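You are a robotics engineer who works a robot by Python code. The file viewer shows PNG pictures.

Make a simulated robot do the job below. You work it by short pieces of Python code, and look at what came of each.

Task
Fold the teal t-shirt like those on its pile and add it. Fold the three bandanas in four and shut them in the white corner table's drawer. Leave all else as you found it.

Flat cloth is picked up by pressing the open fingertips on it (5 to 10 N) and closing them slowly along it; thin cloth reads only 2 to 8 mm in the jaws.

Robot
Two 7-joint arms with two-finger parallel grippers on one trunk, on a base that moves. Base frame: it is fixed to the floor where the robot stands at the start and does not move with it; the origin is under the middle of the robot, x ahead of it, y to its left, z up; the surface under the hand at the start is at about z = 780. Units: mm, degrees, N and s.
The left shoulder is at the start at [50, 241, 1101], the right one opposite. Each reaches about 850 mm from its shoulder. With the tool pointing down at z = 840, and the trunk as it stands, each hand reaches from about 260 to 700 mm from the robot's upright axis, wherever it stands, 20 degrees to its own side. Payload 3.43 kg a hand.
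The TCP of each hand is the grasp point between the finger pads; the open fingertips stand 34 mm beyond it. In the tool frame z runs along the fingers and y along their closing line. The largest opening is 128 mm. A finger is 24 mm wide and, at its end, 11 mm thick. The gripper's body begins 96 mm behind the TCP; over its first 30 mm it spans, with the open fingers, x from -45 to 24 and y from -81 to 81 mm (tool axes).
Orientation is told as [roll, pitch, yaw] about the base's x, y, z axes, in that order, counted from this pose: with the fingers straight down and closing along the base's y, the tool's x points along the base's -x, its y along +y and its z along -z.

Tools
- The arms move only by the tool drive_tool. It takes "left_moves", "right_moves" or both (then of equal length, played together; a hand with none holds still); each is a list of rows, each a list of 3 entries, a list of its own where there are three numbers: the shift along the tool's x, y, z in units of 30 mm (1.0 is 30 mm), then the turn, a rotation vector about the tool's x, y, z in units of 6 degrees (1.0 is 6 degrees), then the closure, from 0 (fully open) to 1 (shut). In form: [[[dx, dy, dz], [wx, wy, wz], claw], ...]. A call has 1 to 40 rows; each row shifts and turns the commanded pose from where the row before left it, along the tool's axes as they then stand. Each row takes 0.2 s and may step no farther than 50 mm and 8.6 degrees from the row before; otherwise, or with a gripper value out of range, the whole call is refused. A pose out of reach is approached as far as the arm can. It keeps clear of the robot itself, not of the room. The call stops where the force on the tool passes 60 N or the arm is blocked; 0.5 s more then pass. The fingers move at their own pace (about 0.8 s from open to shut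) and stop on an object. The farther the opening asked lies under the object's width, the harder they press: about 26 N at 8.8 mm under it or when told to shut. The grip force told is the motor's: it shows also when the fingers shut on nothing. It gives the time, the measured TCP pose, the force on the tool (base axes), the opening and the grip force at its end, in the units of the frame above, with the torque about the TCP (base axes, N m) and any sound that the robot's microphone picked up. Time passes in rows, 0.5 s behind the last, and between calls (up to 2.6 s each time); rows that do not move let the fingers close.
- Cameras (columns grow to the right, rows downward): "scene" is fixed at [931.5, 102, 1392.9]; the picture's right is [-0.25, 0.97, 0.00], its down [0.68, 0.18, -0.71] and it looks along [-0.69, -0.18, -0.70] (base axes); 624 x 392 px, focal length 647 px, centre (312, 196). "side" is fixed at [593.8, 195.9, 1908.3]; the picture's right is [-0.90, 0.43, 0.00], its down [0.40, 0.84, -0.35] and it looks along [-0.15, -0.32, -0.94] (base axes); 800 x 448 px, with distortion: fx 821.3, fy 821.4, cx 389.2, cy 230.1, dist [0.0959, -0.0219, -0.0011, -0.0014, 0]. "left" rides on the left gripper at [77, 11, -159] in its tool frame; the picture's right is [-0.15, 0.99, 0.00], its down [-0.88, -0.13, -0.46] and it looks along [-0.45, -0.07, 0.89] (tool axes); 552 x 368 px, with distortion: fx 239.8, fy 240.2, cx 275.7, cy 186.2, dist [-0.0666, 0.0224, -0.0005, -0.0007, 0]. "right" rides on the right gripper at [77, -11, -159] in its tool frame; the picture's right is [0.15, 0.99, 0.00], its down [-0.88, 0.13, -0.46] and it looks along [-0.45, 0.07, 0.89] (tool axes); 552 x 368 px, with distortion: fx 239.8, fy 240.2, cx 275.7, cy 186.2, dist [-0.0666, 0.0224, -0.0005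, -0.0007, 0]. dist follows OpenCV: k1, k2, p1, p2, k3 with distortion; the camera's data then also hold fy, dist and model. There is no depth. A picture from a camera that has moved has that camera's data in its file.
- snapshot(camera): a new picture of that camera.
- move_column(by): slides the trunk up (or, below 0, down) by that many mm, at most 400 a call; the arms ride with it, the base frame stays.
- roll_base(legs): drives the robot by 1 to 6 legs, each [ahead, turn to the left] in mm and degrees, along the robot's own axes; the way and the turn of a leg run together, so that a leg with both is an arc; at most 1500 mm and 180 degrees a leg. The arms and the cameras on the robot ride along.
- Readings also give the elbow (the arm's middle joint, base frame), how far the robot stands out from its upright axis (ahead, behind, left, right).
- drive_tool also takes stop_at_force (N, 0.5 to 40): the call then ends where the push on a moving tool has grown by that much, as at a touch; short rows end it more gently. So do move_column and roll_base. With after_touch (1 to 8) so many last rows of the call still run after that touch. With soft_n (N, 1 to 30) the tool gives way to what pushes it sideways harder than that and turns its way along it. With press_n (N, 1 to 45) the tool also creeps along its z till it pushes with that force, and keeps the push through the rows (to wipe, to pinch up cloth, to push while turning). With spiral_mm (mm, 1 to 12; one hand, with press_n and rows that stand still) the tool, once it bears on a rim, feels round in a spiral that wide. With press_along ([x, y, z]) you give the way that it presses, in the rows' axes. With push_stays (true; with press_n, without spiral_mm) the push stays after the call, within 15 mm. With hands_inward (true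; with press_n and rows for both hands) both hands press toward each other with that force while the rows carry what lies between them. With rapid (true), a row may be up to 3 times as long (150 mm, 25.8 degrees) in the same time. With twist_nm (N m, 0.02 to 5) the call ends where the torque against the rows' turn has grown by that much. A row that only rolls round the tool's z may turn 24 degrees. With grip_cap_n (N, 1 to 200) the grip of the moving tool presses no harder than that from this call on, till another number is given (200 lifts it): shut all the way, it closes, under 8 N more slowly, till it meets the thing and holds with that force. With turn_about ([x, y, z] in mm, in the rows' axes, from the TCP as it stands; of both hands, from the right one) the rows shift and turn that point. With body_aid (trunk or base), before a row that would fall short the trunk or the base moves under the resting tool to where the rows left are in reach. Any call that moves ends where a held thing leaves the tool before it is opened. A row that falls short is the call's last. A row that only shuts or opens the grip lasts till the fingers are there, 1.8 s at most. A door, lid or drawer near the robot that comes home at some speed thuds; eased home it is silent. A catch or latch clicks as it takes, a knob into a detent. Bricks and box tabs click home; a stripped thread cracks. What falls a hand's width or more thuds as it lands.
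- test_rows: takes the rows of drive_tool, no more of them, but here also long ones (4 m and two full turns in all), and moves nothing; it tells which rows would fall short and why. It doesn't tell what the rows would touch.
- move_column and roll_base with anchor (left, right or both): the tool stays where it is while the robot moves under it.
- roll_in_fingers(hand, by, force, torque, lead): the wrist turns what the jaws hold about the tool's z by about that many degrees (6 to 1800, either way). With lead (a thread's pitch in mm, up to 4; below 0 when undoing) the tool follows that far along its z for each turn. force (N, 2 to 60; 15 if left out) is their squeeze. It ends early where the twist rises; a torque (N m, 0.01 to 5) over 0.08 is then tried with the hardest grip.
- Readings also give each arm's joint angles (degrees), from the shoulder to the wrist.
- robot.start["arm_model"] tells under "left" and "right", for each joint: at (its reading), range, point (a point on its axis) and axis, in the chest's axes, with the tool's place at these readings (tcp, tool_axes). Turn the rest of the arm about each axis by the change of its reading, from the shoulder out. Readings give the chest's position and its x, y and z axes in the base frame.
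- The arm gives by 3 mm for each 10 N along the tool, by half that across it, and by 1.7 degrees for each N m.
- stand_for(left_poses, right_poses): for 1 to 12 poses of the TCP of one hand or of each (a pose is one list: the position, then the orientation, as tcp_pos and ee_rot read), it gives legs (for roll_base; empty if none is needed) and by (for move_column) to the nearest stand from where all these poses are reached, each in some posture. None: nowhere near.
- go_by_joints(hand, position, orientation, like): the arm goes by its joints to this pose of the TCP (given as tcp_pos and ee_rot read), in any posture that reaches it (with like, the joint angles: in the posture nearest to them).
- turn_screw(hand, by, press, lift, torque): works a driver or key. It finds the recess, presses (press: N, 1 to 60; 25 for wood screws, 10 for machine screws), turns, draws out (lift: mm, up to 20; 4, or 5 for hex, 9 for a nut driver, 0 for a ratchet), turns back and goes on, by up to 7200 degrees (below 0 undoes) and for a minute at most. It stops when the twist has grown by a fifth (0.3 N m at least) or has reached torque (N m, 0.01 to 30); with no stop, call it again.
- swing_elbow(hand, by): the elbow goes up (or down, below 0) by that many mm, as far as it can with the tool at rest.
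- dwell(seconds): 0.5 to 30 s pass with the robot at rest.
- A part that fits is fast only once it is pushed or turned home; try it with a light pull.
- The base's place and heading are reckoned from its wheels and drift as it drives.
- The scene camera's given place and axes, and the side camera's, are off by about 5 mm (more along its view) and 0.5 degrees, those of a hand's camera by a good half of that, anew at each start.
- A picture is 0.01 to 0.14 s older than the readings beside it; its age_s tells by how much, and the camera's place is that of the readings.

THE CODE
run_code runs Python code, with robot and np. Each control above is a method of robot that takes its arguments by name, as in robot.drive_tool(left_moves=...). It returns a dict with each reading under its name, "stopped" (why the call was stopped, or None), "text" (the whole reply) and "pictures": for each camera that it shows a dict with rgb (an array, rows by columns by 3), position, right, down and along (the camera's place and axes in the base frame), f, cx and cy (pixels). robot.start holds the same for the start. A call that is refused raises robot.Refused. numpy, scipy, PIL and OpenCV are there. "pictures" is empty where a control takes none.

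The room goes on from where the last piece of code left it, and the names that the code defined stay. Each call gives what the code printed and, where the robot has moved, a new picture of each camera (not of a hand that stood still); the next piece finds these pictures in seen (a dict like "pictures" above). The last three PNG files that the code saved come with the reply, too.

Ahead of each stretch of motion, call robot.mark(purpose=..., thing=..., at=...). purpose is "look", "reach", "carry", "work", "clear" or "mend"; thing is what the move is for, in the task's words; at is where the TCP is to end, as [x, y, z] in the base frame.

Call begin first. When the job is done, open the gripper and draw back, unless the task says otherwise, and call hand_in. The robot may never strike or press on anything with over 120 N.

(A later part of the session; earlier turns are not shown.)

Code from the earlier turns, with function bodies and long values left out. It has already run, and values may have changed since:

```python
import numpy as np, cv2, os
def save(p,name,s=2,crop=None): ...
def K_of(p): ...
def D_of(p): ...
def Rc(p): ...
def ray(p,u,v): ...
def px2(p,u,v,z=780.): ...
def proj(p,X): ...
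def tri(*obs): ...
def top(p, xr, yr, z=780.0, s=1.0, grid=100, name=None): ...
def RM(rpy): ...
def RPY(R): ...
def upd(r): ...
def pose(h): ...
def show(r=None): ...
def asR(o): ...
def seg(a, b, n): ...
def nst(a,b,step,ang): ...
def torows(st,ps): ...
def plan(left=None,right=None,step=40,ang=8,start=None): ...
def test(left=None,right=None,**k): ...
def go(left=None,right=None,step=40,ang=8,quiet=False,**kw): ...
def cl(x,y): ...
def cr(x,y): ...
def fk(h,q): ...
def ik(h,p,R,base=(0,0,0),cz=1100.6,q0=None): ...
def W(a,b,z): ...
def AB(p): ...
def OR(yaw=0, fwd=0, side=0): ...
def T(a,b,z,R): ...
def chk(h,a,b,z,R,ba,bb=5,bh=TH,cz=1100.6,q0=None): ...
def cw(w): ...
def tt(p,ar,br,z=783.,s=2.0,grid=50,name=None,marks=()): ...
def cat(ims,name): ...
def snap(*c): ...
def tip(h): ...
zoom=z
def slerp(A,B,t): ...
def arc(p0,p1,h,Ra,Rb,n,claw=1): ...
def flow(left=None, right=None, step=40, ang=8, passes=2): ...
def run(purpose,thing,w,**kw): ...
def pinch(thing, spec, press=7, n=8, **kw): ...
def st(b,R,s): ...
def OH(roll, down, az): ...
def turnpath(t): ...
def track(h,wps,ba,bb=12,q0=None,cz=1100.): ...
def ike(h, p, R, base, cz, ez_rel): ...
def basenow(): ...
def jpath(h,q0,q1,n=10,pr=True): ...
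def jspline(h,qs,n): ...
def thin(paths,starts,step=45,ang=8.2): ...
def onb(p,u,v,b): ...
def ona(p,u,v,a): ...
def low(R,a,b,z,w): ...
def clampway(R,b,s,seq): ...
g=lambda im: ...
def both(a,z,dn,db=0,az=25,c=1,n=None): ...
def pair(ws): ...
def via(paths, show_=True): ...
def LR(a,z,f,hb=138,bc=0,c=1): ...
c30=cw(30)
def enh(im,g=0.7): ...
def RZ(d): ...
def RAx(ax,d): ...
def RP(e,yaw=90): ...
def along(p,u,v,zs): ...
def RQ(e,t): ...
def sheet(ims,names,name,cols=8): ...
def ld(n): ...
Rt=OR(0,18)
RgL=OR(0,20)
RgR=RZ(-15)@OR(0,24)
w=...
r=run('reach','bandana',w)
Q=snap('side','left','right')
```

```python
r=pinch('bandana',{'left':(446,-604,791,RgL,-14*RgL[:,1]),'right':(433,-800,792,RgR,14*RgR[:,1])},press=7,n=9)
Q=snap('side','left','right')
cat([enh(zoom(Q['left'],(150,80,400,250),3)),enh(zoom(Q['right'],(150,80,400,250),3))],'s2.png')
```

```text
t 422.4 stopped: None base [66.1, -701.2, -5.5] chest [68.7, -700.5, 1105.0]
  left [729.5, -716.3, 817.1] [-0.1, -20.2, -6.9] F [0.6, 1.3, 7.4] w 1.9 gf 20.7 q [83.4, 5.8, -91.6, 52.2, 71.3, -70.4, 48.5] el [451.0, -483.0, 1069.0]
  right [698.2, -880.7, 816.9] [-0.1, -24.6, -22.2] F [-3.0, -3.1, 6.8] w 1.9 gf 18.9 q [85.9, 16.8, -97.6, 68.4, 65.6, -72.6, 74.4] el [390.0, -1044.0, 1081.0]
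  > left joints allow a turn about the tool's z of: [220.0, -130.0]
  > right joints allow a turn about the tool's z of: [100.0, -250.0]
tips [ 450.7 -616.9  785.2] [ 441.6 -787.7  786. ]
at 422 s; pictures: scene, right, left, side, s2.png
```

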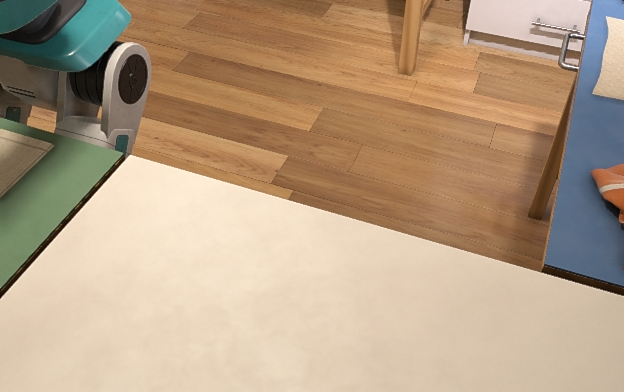

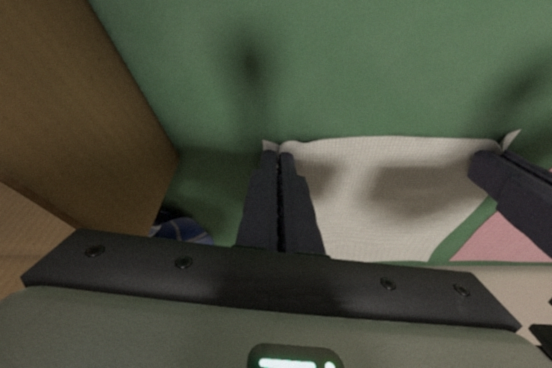

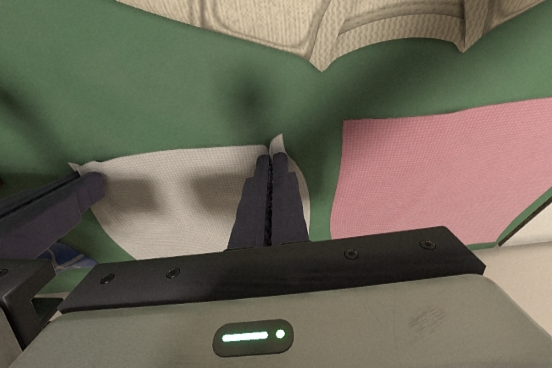

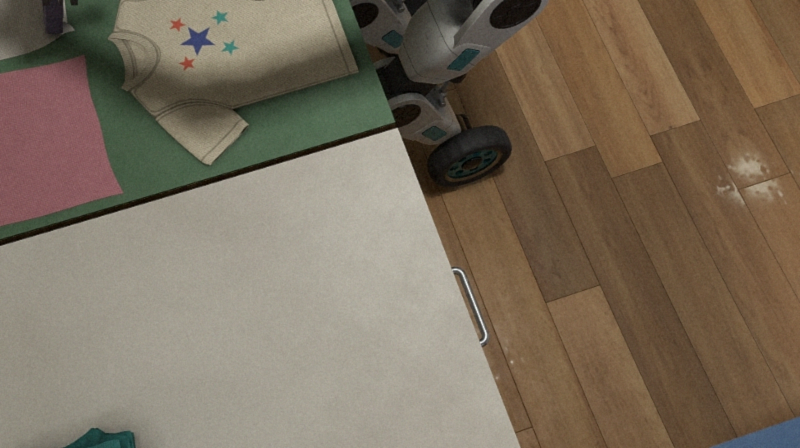

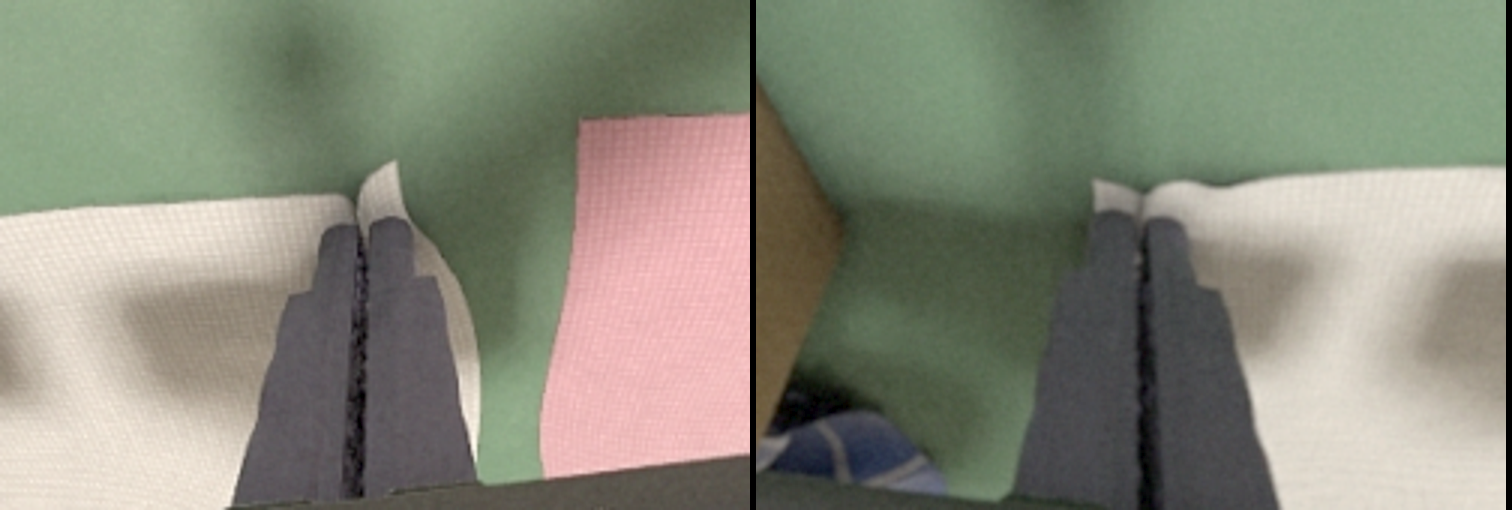

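```python
def BP(a,bc,z,f,hb=86,sp=5,c=1,psi=0):
    Rl=RZ(psi)@OR(0,f,-sp);Rr=RZ(psi)@OR(0,f,sp);d=np.array([-np.sin(np.radians(psi)),np.cos(np.radians(psi))])*hb
    return (T(a+d[0],bc+d[1],z,Rl),Rl,c),(T(a-d[0],bc-d[1],z,Rr),Rr,c)
def two(ws,**k): return flow(left=[x[0] for x in ws],right=[x[1] for x in ws],**k)
R1=RZ(-15)@OR(0,26)
ws=[((T(455,-612,900,OR(0,24,-4)),OR(0,24,-4),1),(T(447,-783,900,R1),R1,1)),BP(450,-694,1010,32),BP(425,-690,1080,36),BP(265,-682,1085,36)]
r=run('carry','bandana',two(ws,step=30))
Q=snap('side','left','right','scene')
```

```text
t 426.3 stopped: None base [66.1, -701.2, -5.5] chest [70.4, -700.9, 1104.6]
  left [541.6, -671.5, 1108.0] [-6.1, -35.4, -3.2] F [-0.6, 0.0, -0.9] w 1.9 gf 20.8 q [111.9, 30.4, -75.5, 112.8, 82.7, -96.6, 82.1] el [410.0, -351.0, 1213.1]
  right [519.9, -847.7, 1108.9] [6.3, -35.2, -10.6] F [-0.7, -0.2, -0.4] w 1.9 gf 19.1 q [115.2, 35.4, -78.4, 115.5, 85.4, -95.3, 83.1] el [317.0, -1131.0, 1221.0]
  > left joints allow a turn about the tool's z of: [250.0, -90.0]
  > right joints allow a turn about the tool's z of: [90.0, -250.0]
tips [ 266.8 -597.6 1080.4] [ 266.6 -770.4 1081.3]
at 426 s; pictures: scene, right, left, side
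```

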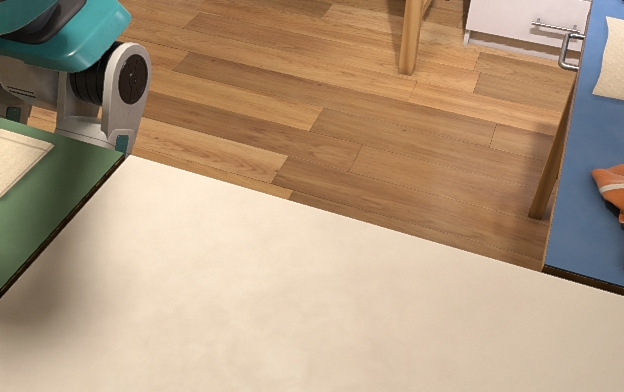

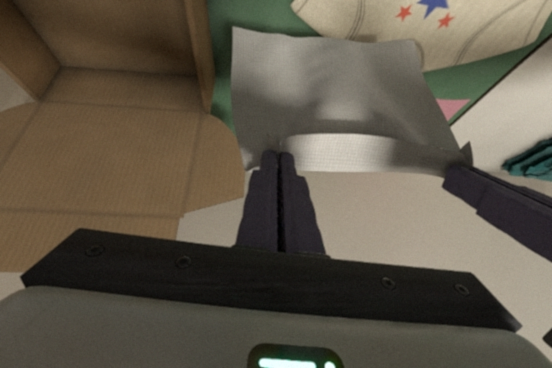

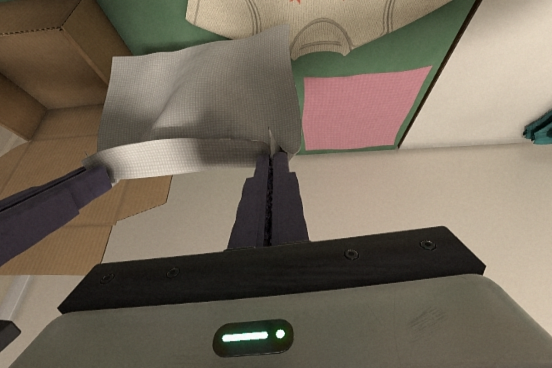

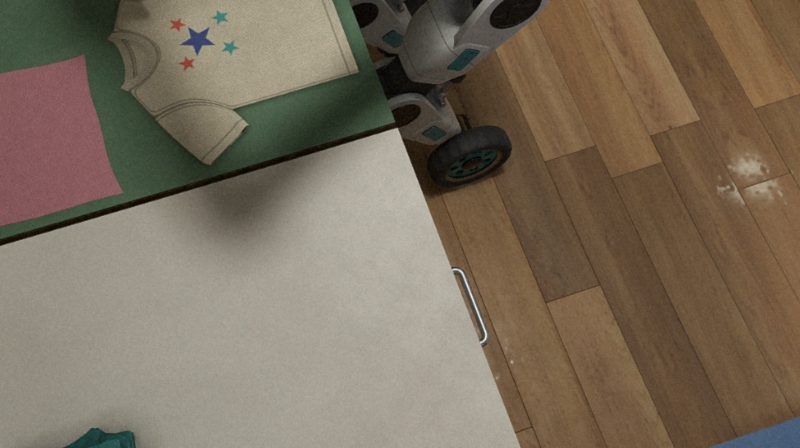

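```python
robot.mark(purpose='carry',thing='bandana',at=[float(v) for v in W(250,-356,1108)])
r=upd(robot.roll_base(legs=[[-195,0],[0,88.5],[222,0],[306,-90]]));show(r);print(AB(np.array(r['chest position'])),tip('left'),tip('right'))
Q=snap('side','left','right','scene')
cat([tt(Q['left'],(100,620),(-650,0),781,1.3,grid=50),tt(Q['side'],(100,620),(-650,0),781,1.3,grid=50)],'s1.png')
```

```text
t 440.6 stopped: stopped in leg 4: the robot was blocked (the scanner: something stands in the base's way); the commanded pose is now the measured one base [72.7, -293.5, 5.1] chest [73.3, -291.7, 1104.6]
  left [531.6, -178.0, 1107.6] [-6.1, -35.6, 7.0] F [-0.8, -1.3, -0.2] w 1.9 gf 21.0 q [111.8, 30.4, -75.4, 113.0, 82.5, -96.6, 82.1] el [345.0, 114.0, 1212.0]
  right [542.1, -354.2, 1108.8] [6.3, -35.4, 0.0] F [-1.5, -0.8, -0.7] w 1.9 gf 19.3 q [115.0, 35.3, -78.2, 115.6, 85.1, -95.3, 83.1] el [395.0, -670.0, 1220.0]
  > stops so far: 1
  > stopped in leg 4: the robot was blocked (the scanner: something stands in the base's way); the commanded pose is now the measured one
[-264.1 -275.4 1104.6] [ 196.9 -105.5 1080.1] [ 227.8 -274.3 1081.3]
at 441 s; pictures: scene, right, left, side, s1.png
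```

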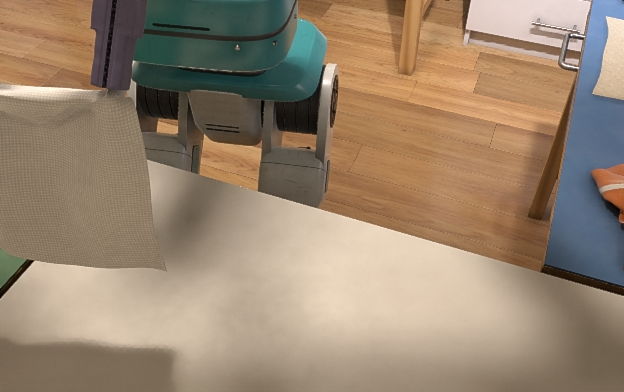

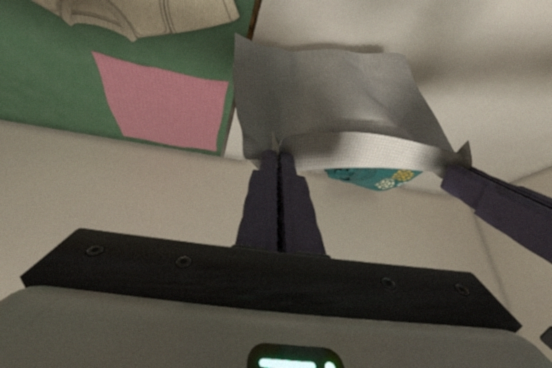

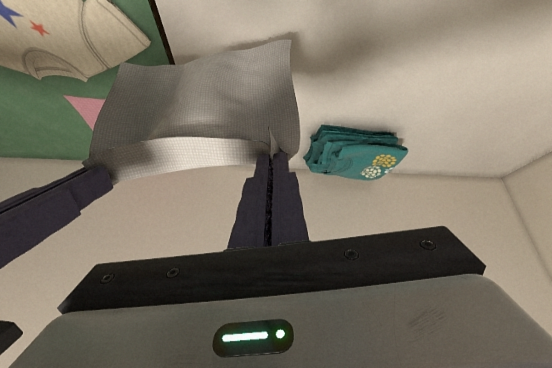

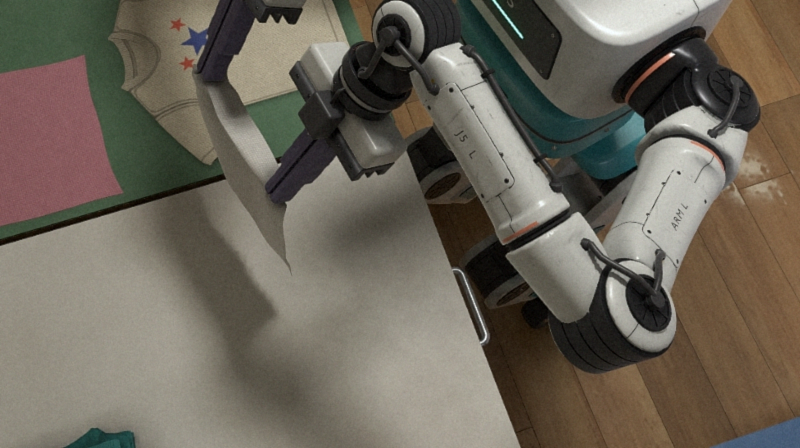

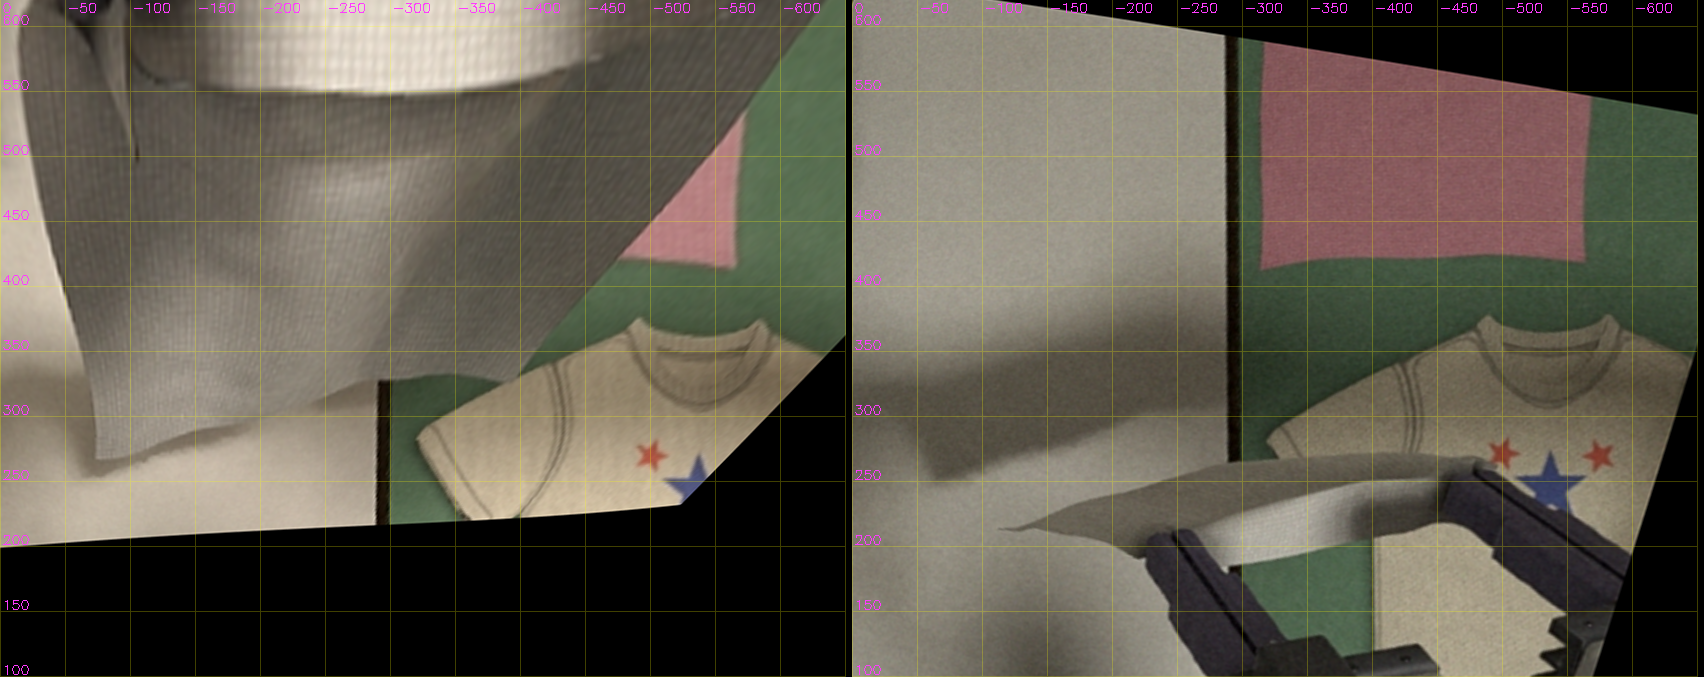

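```python
bc=-146;a0=215
ws=[BP(a0-25,bc-5,1045,34),BP(a0+5,bc,1008,32),BP(a0+85,bc,918,26),BP(a0+80,bc,862,22),BP(a0+45,bc,822,18)]
r=run('work','bandana',two(ws,step=20))
Q=snap('side','left','right','scene')
def views(ar,br,z=782,s=1.8,cams=('side','scene','left','right'),name='v.png',grid=20):
    cat([tt(Q[c_],ar,br,z,s,grid=grid) for c_ in cams],name)
views((140,400),(-300,10),782,1.5,name='s2.png',grid=50)
```

```text
t 445.7 stopped: None base [72.7, -293.5, 5.1] chest [73.3, -291.7, 1103.6]
  left [609.7, -137.8, 853.9] [-5.3, -17.9, -5.2] F [0.9, -0.8, -0.4] w 1.9 gf 20.5 q [84.8, 33.4, -87.7, 94.7, 74.8, -74.5, 51.8] el [357.0, 129.0, 1080.0]
  right [588.6, -314.1, 854.3] [5.3, -18.1, -8.8] F [-0.4, -0.5, -0.3] w 1.9 gf 18.9 q [90.4, 25.0, -95.2, 100.1, 71.3, -79.6, 90.4] el [442.0, -615.0, 1104.0]
  > left joints allow a turn about the tool's z of: [220.0, -120.0]
  > right joints allow a turn about the tool's z of: [110.0, -260.0]
  > stops so far: 1
tips [260.  -60.1 821.7] [ 260.7 -232.1  822.1]
at 446 s; pictures: scene, right, left, side, s2.png
```

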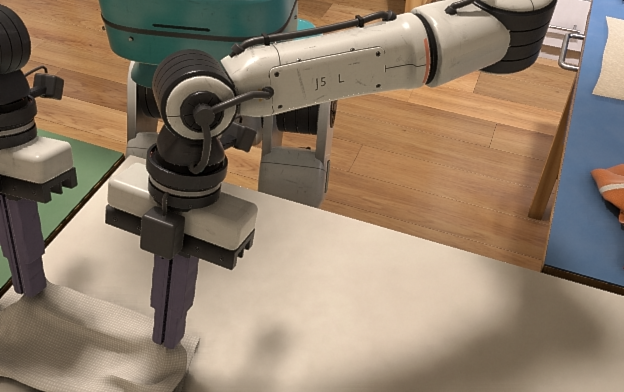

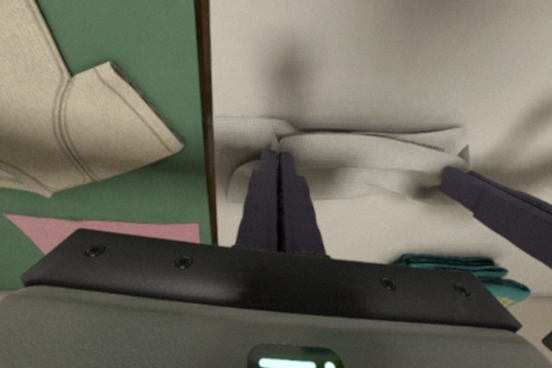

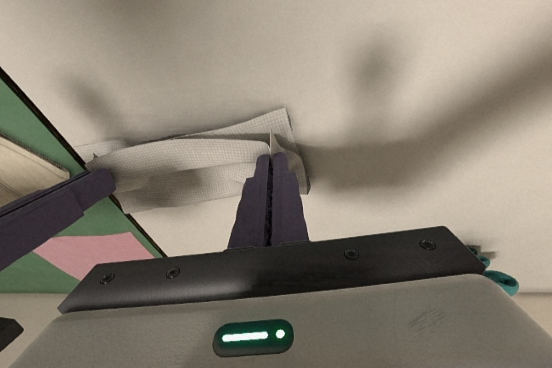

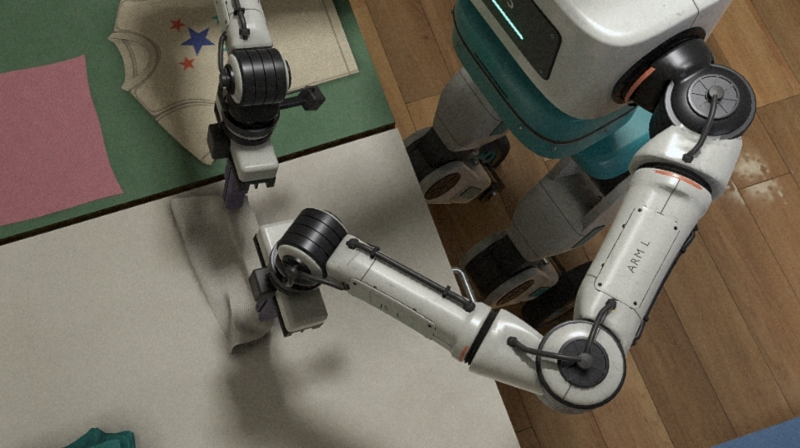

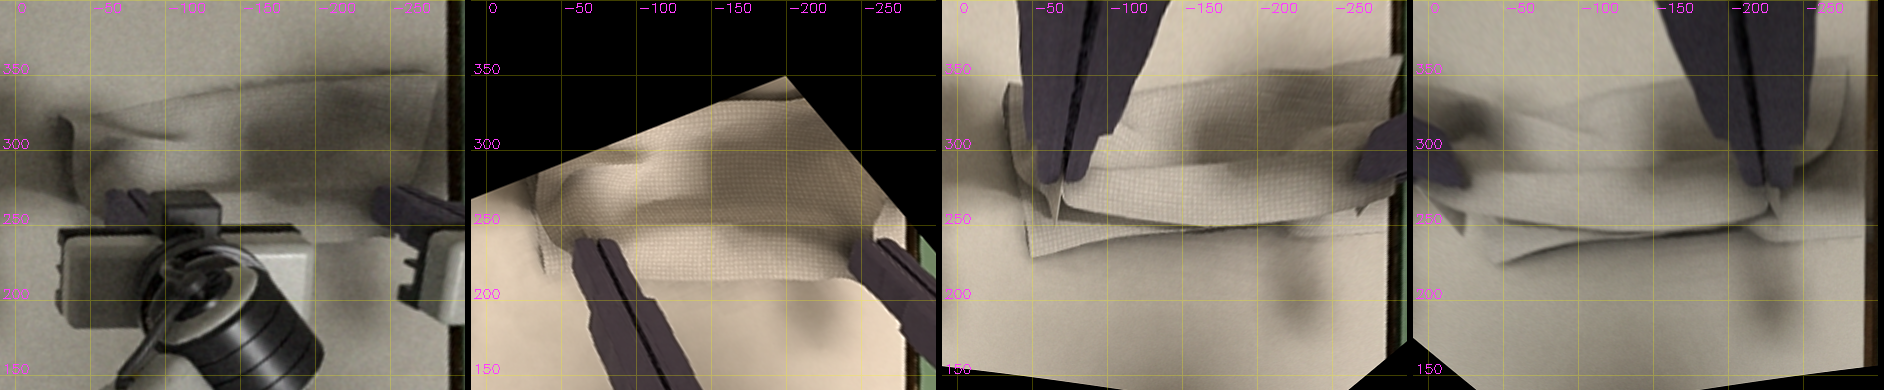

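```python
cat([enh(zoom(Q['scene'],(0,270,230,392),4),1.0),enh(zoom(Q['side'],(150,170,310,370),4),0.8)],'s3.png')
cat([enh(zoom(Q['left'],(70,90,330,230),3),1.0),enh(zoom(Q['right'],(200,100,500,220),3),1.0)],'s1.png')
```

```text
at 446 s; pictures: s3.png, s1.png
```

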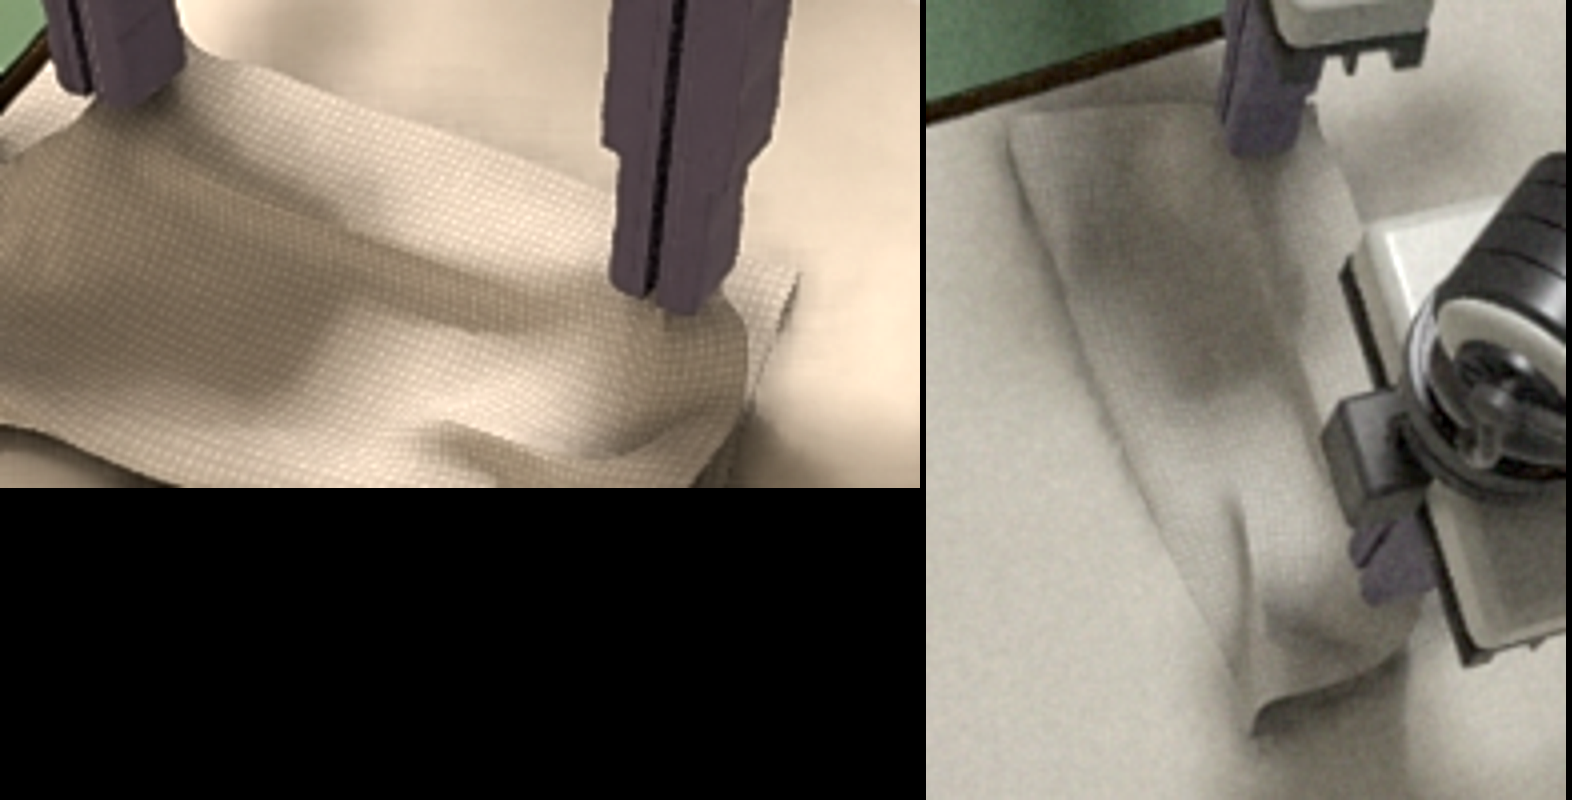

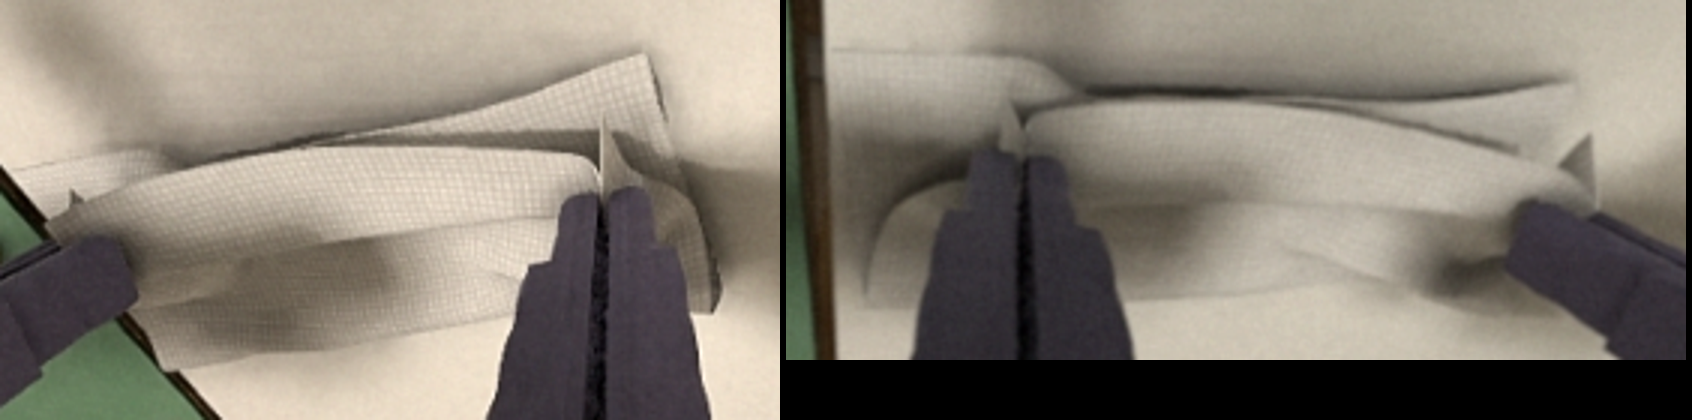

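```python
ws=[BP(268,bc,880,20),BP(315,bc,900,26),BP(375,bc,858,32),BP(415,bc,828,34)]
r=run('work','bandana',two(ws,step=20))
Q=snap('side','left','right','scene')
views((180,460),(-300,10),782,1.5,name='s2.png',grid=50)
```

```text
t 449.4 stopped: None base [72.7, -293.5, 5.1] chest [73.2, -291.7, 1103.1]
  left [754.9, -155.8, 856.2] [-6.0, -33.9, -4.1] F [0.6, -0.9, 1.0] w 1.9 gf 20.0 q [82.6, 19.7, -87.0, 66.6, 65.6, -57.7, 41.5] el [390.0, 64.0, 1065.0]
  right [733.0, -330.6, 855.8] [6.2, -33.9, -10.2] F [0.0, -0.6, -0.1] w 1.9 gf 18.7 q [89.3, 19.8, -98.7, 78.1, 58.4, -67.3, 80.7] el [448.0, -588.0, 1096.0]
  > left joints allow a turn about the tool's z of: [220.0, -170.0]
  > right joints allow a turn about the tool's z of: [140.0, -260.0]
  > stops so far: 1
tips [414.9 -60.1 828.1] [ 414.5 -231.   827.7]
at 449 s; pictures: scene, right, left, side, s2.png
```

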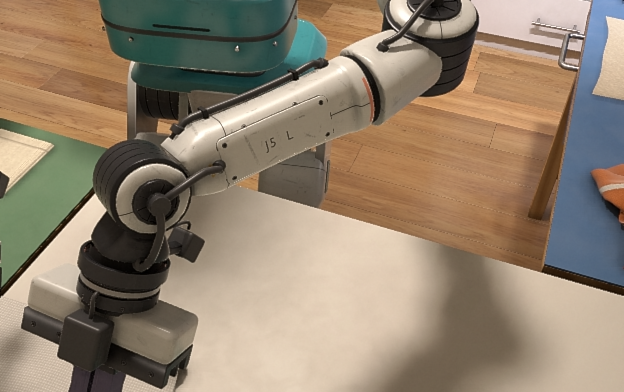

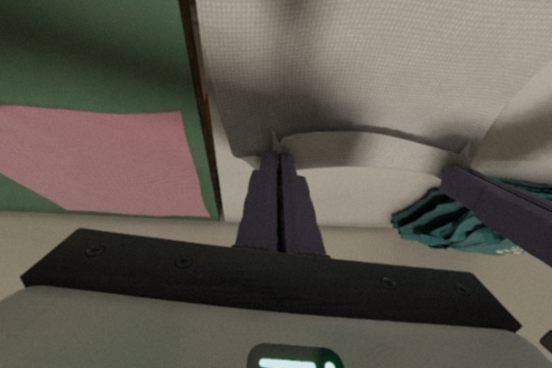

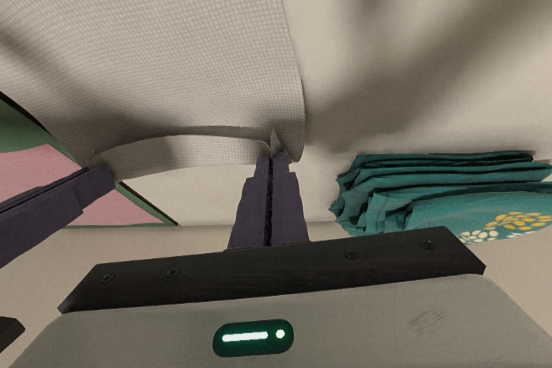

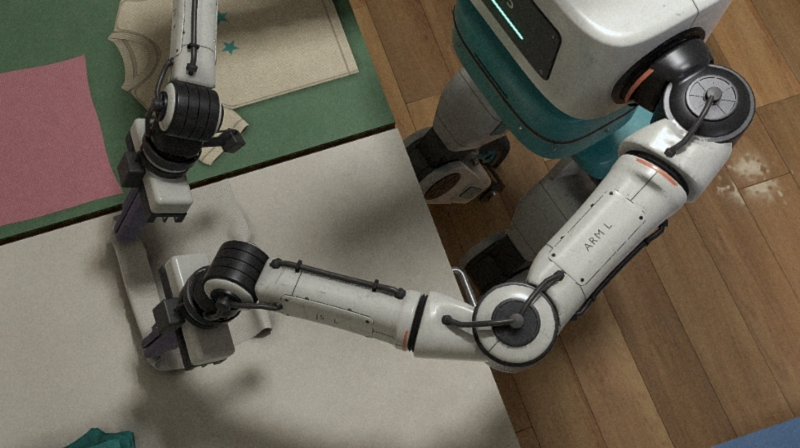

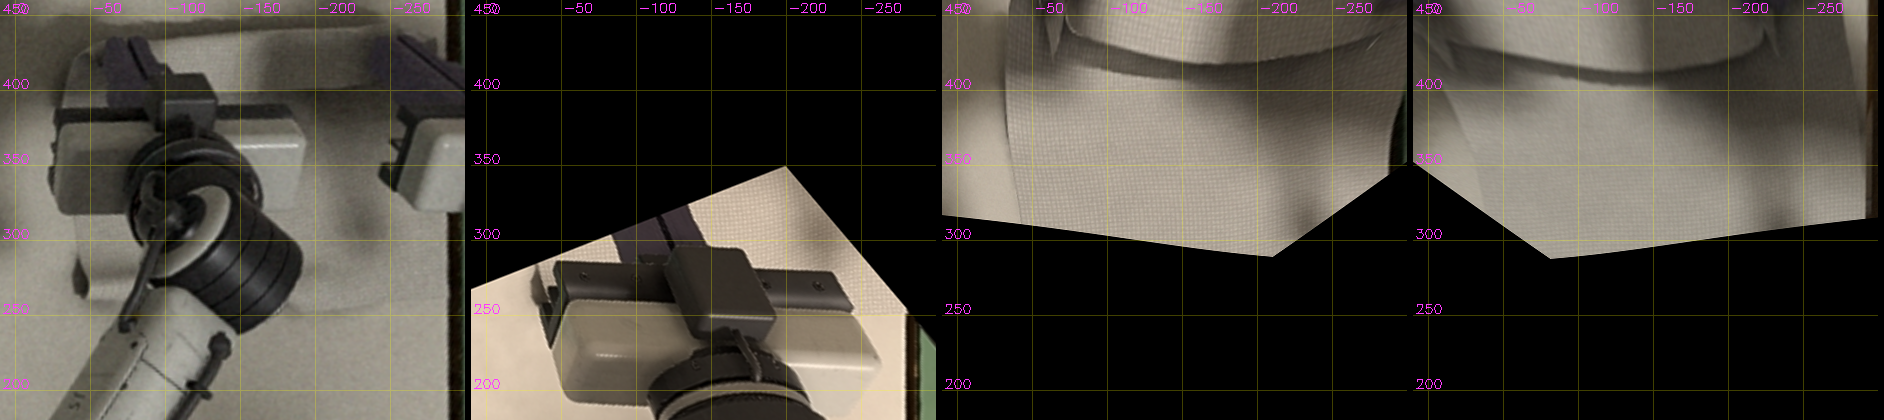

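```python
cat([enh(zoom(Q['side'],(200,290,300,370),7),0.9),enh(zoom(Q['scene'],(140,330,220,392),8),1.0)],'s3.png')
```

```text
at 449 s; pictures: s3.png
```

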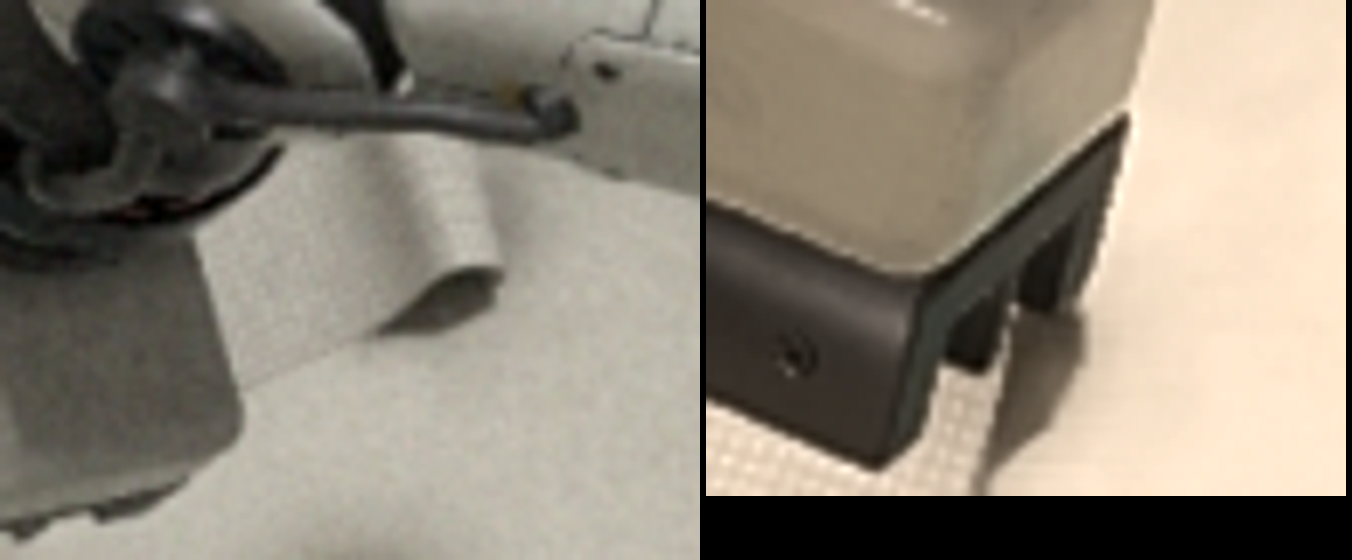

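```python
bc=-140
ws=[BP(345,bc,930,32),BP(265,bc,1035,32),BP(95,bc,1042,28)]
w=two(ws,step=30)
for h in w: w[h].append((None,None,None,4))
r=run('mend','bandana',w,quiet=True)
if r and not r['stopped']:
    ws=[BP(120,bc,1022,28),BP(190,bc,1000,28),BP(285,bc,908,28),BP(362,bc,832,28)]
    r=run('work','bandana',two(ws,step=32))
Q=snap('side','left','right','scene')
views((160,440),(-300,10),782,1.5,name='s2.png',grid=50)
```

```text
NOT RUN right hand would fall short: row 16 (row 16: the arm would meet the robot's body; short by 5.0 mm and 0.0 degrees; the last pose is in reach with the trunk moved by 50.0 mm; with body_aid the robot looks for a place from which the rows are in reach)
at 449 s; pictures: scene, side, s2.png
```

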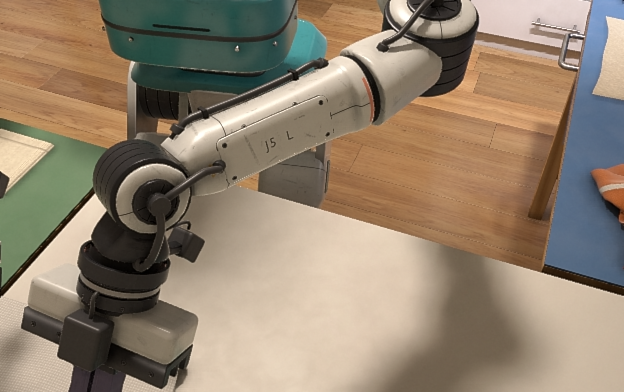

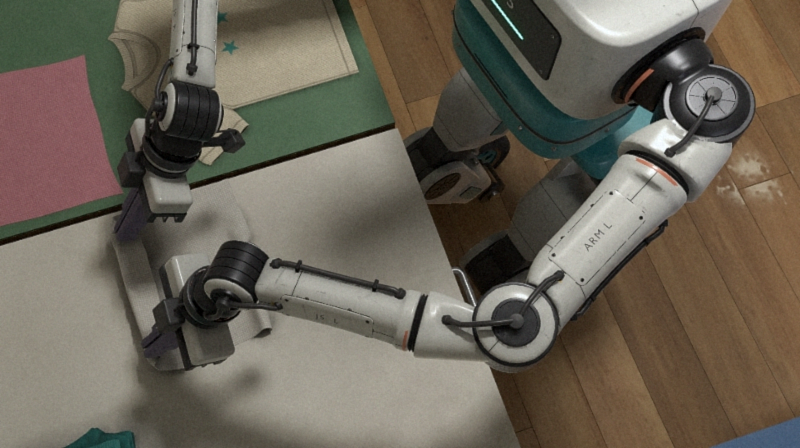

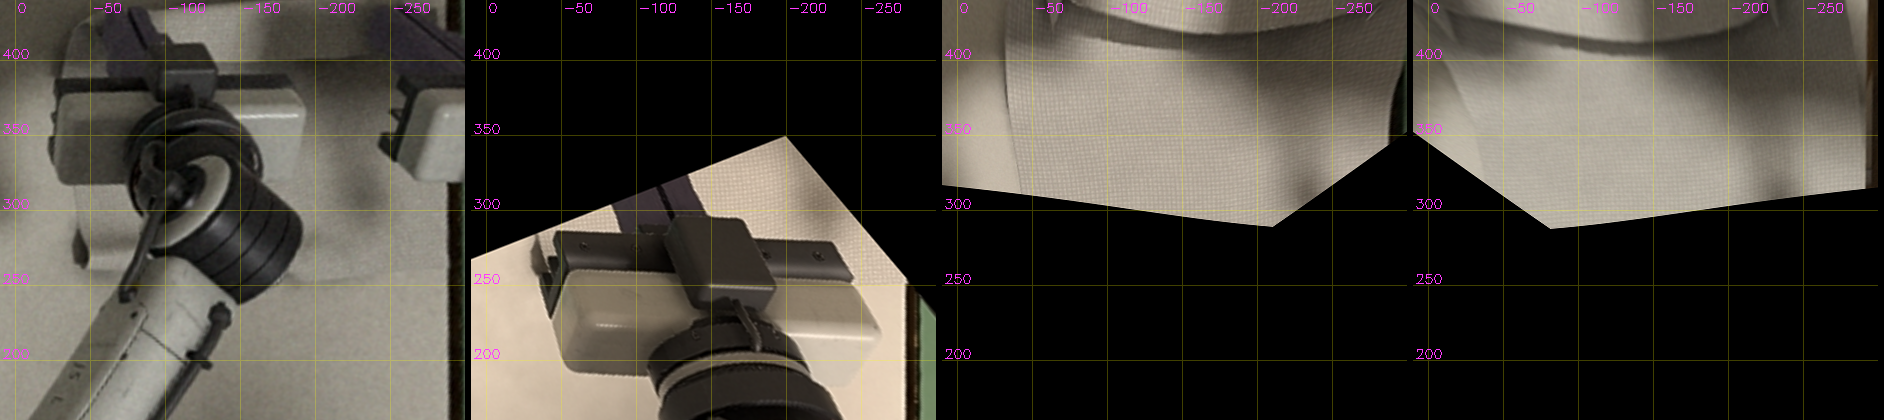

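```python
ws=[BP(345,bc,930,30),BP(265,bc,1035,26),BP(110,bc,1042,18)]
w=two(ws,step=30)
for h in w: w[h].append((None,None,None,4))
r=run('mend','bandana',w,quiet=True)
if r and not r['stopped']:
    Qh=snap('side','left','right','scene')
    ws=[BP(132,bc,1022,18),BP(200,bc,1000,20),BP(292,bc,908,24),BP(368,bc,832,28)]
    r=run('work','bandana',two(ws,step=32))
    Q=snap('side','left','right','scene')
    views((160,440),(-300,10),782,1.5,name='s1.png',grid=50)
    cat([Qh['scene']['rgb'],Qh['side']['rgb']],'s3.png')
```

```text
tips [ 110.2  -55.7 1042.3] [ 111.1 -225.4 1043.4]
t 456.7 stopped: None base [72.7, -293.5, 5.1] chest [73.2, -291.7, 1104.4]
  left [711.6, -143.4, 861.3] [-5.5, -27.7, -4.2] F [-1.5, -0.4, -1.8] w 1.9 gf 20.3 q [83.8, 24.5, -86.5, 75.3, 69.3, -65.3, 43.5] el [381.0, 88.0, 1074.0]
  right [690.3, -320.7, 861.3] [5.8, -27.8, -9.8] F [-0.4, -1.1, 0.8] w 1.9 gf 18.9 q [93.0, 20.5, -100.8, 83.8, 66.7, -70.1, 83.1] el [447.0, -592.0, 1116.0]
  > left joints allow a turn about the tool's z of: [220.0, -170.0]
  > right joints allow a turn about the tool's z of: [140.0, -260.0]
  > stops so far: 1
tips [367.2 -52.9 831.3] [ 367.8 -226.4  831.4]
at 457 s; pictures: scene, right, left, side, s1.png, s3.png
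```

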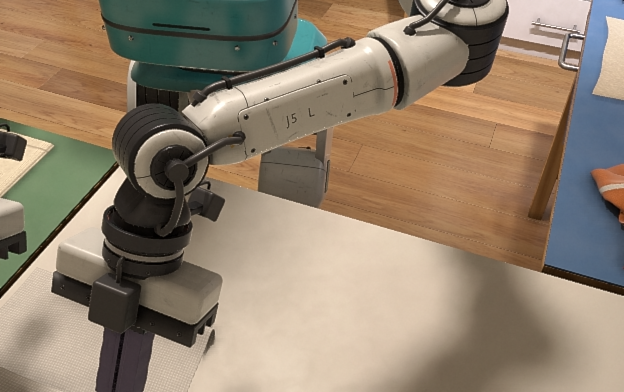

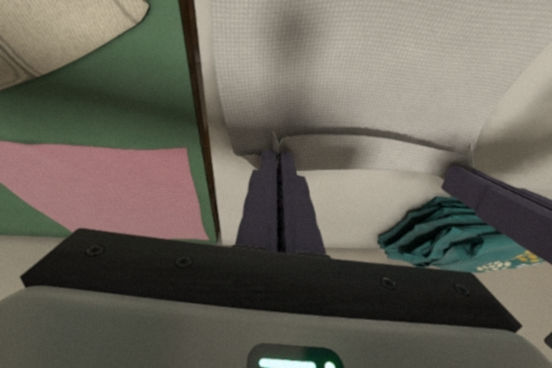

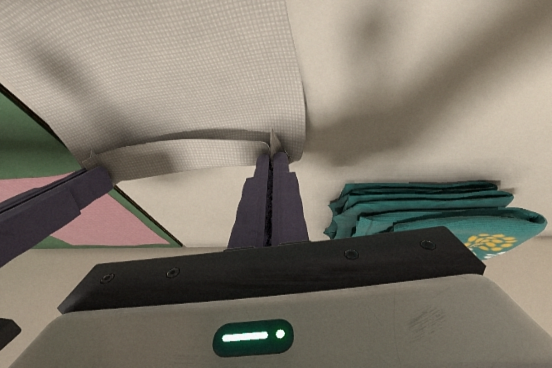

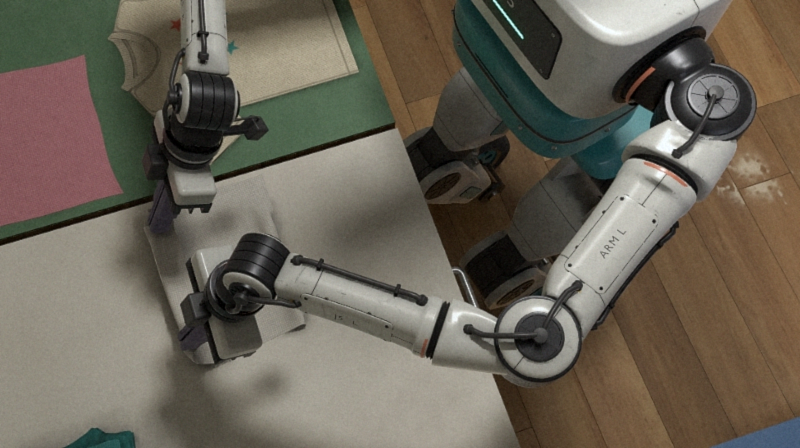

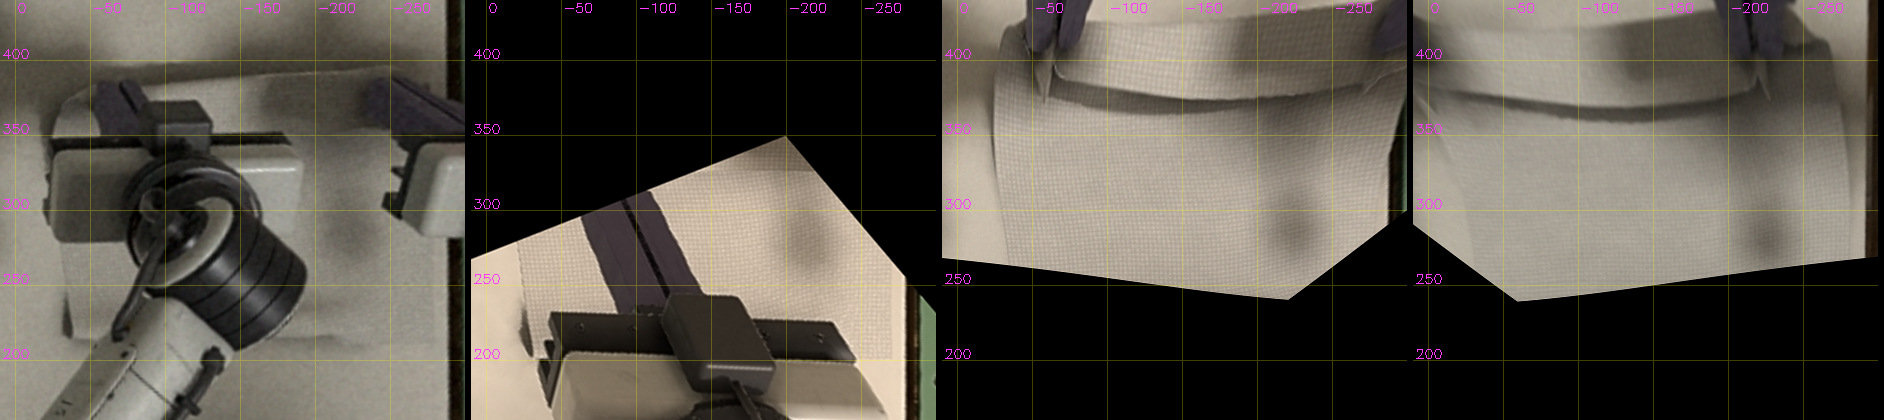

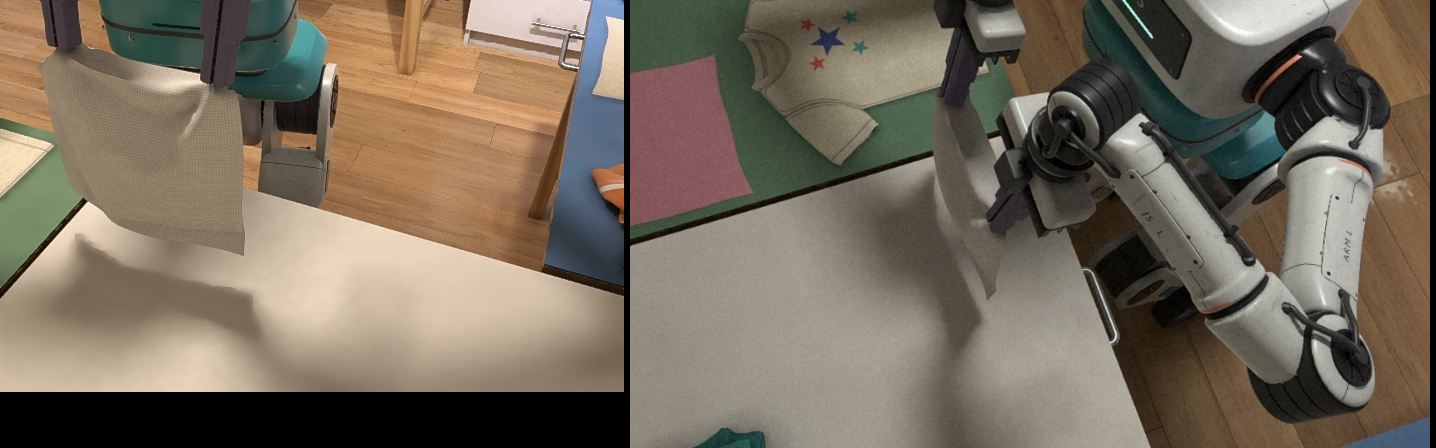

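```python
ws=[BP(345,-143,875,26),BP(295,-150,885,22),BP(250,-156,845,18),BP(238,-157,803,16)]
r=run('work','bandana',two(ws,step=20))
Q=snap('side','left','right','scene')
views((140,400),(-300,10),782,1.5,name='s2.png',grid=50)
cat([enh(zoom(Q['left'],(70,90,330,230),3),1.0),enh(zoom(Q['right'],(200,100,500,220),3),1.0)],'s1.png')
```

```text
t 459.7 stopped: None base [72.7, -293.5, 5.1] chest [73.2, -291.7, 1105.9]
  left [588.3, -145.9, 835.6] [-5.1, -16.0, -5.6] F [-0.6, 0.9, 0.7] w 1.9 gf 20.5 q [82.4, 33.4, -88.0, 97.6, 73.5, -75.1, 54.3] el [356.0, 129.0, 1071.0]
  right [564.8, -322.2, 835.5] [5.1, -15.8, -8.8] F [0.3, -1.3, 1.0] w 1.9 gf 19.2 q [91.8, 26.6, -100.1, 104.1, 72.9, -76.2, 93.7] el [439.0, -624.0, 1111.0]
  > left joints allow a turn about the tool's z of: [230.0, -120.0]
  > right joints allow a turn about the tool's z of: [80.0, -270.0]
  > stops so far: 1
tips [238.7 -70.8 803. ] [ 236.8 -243.1  802.9]
at 460 s; pictures: scene, right, left, side, s2.png, s1.png
```

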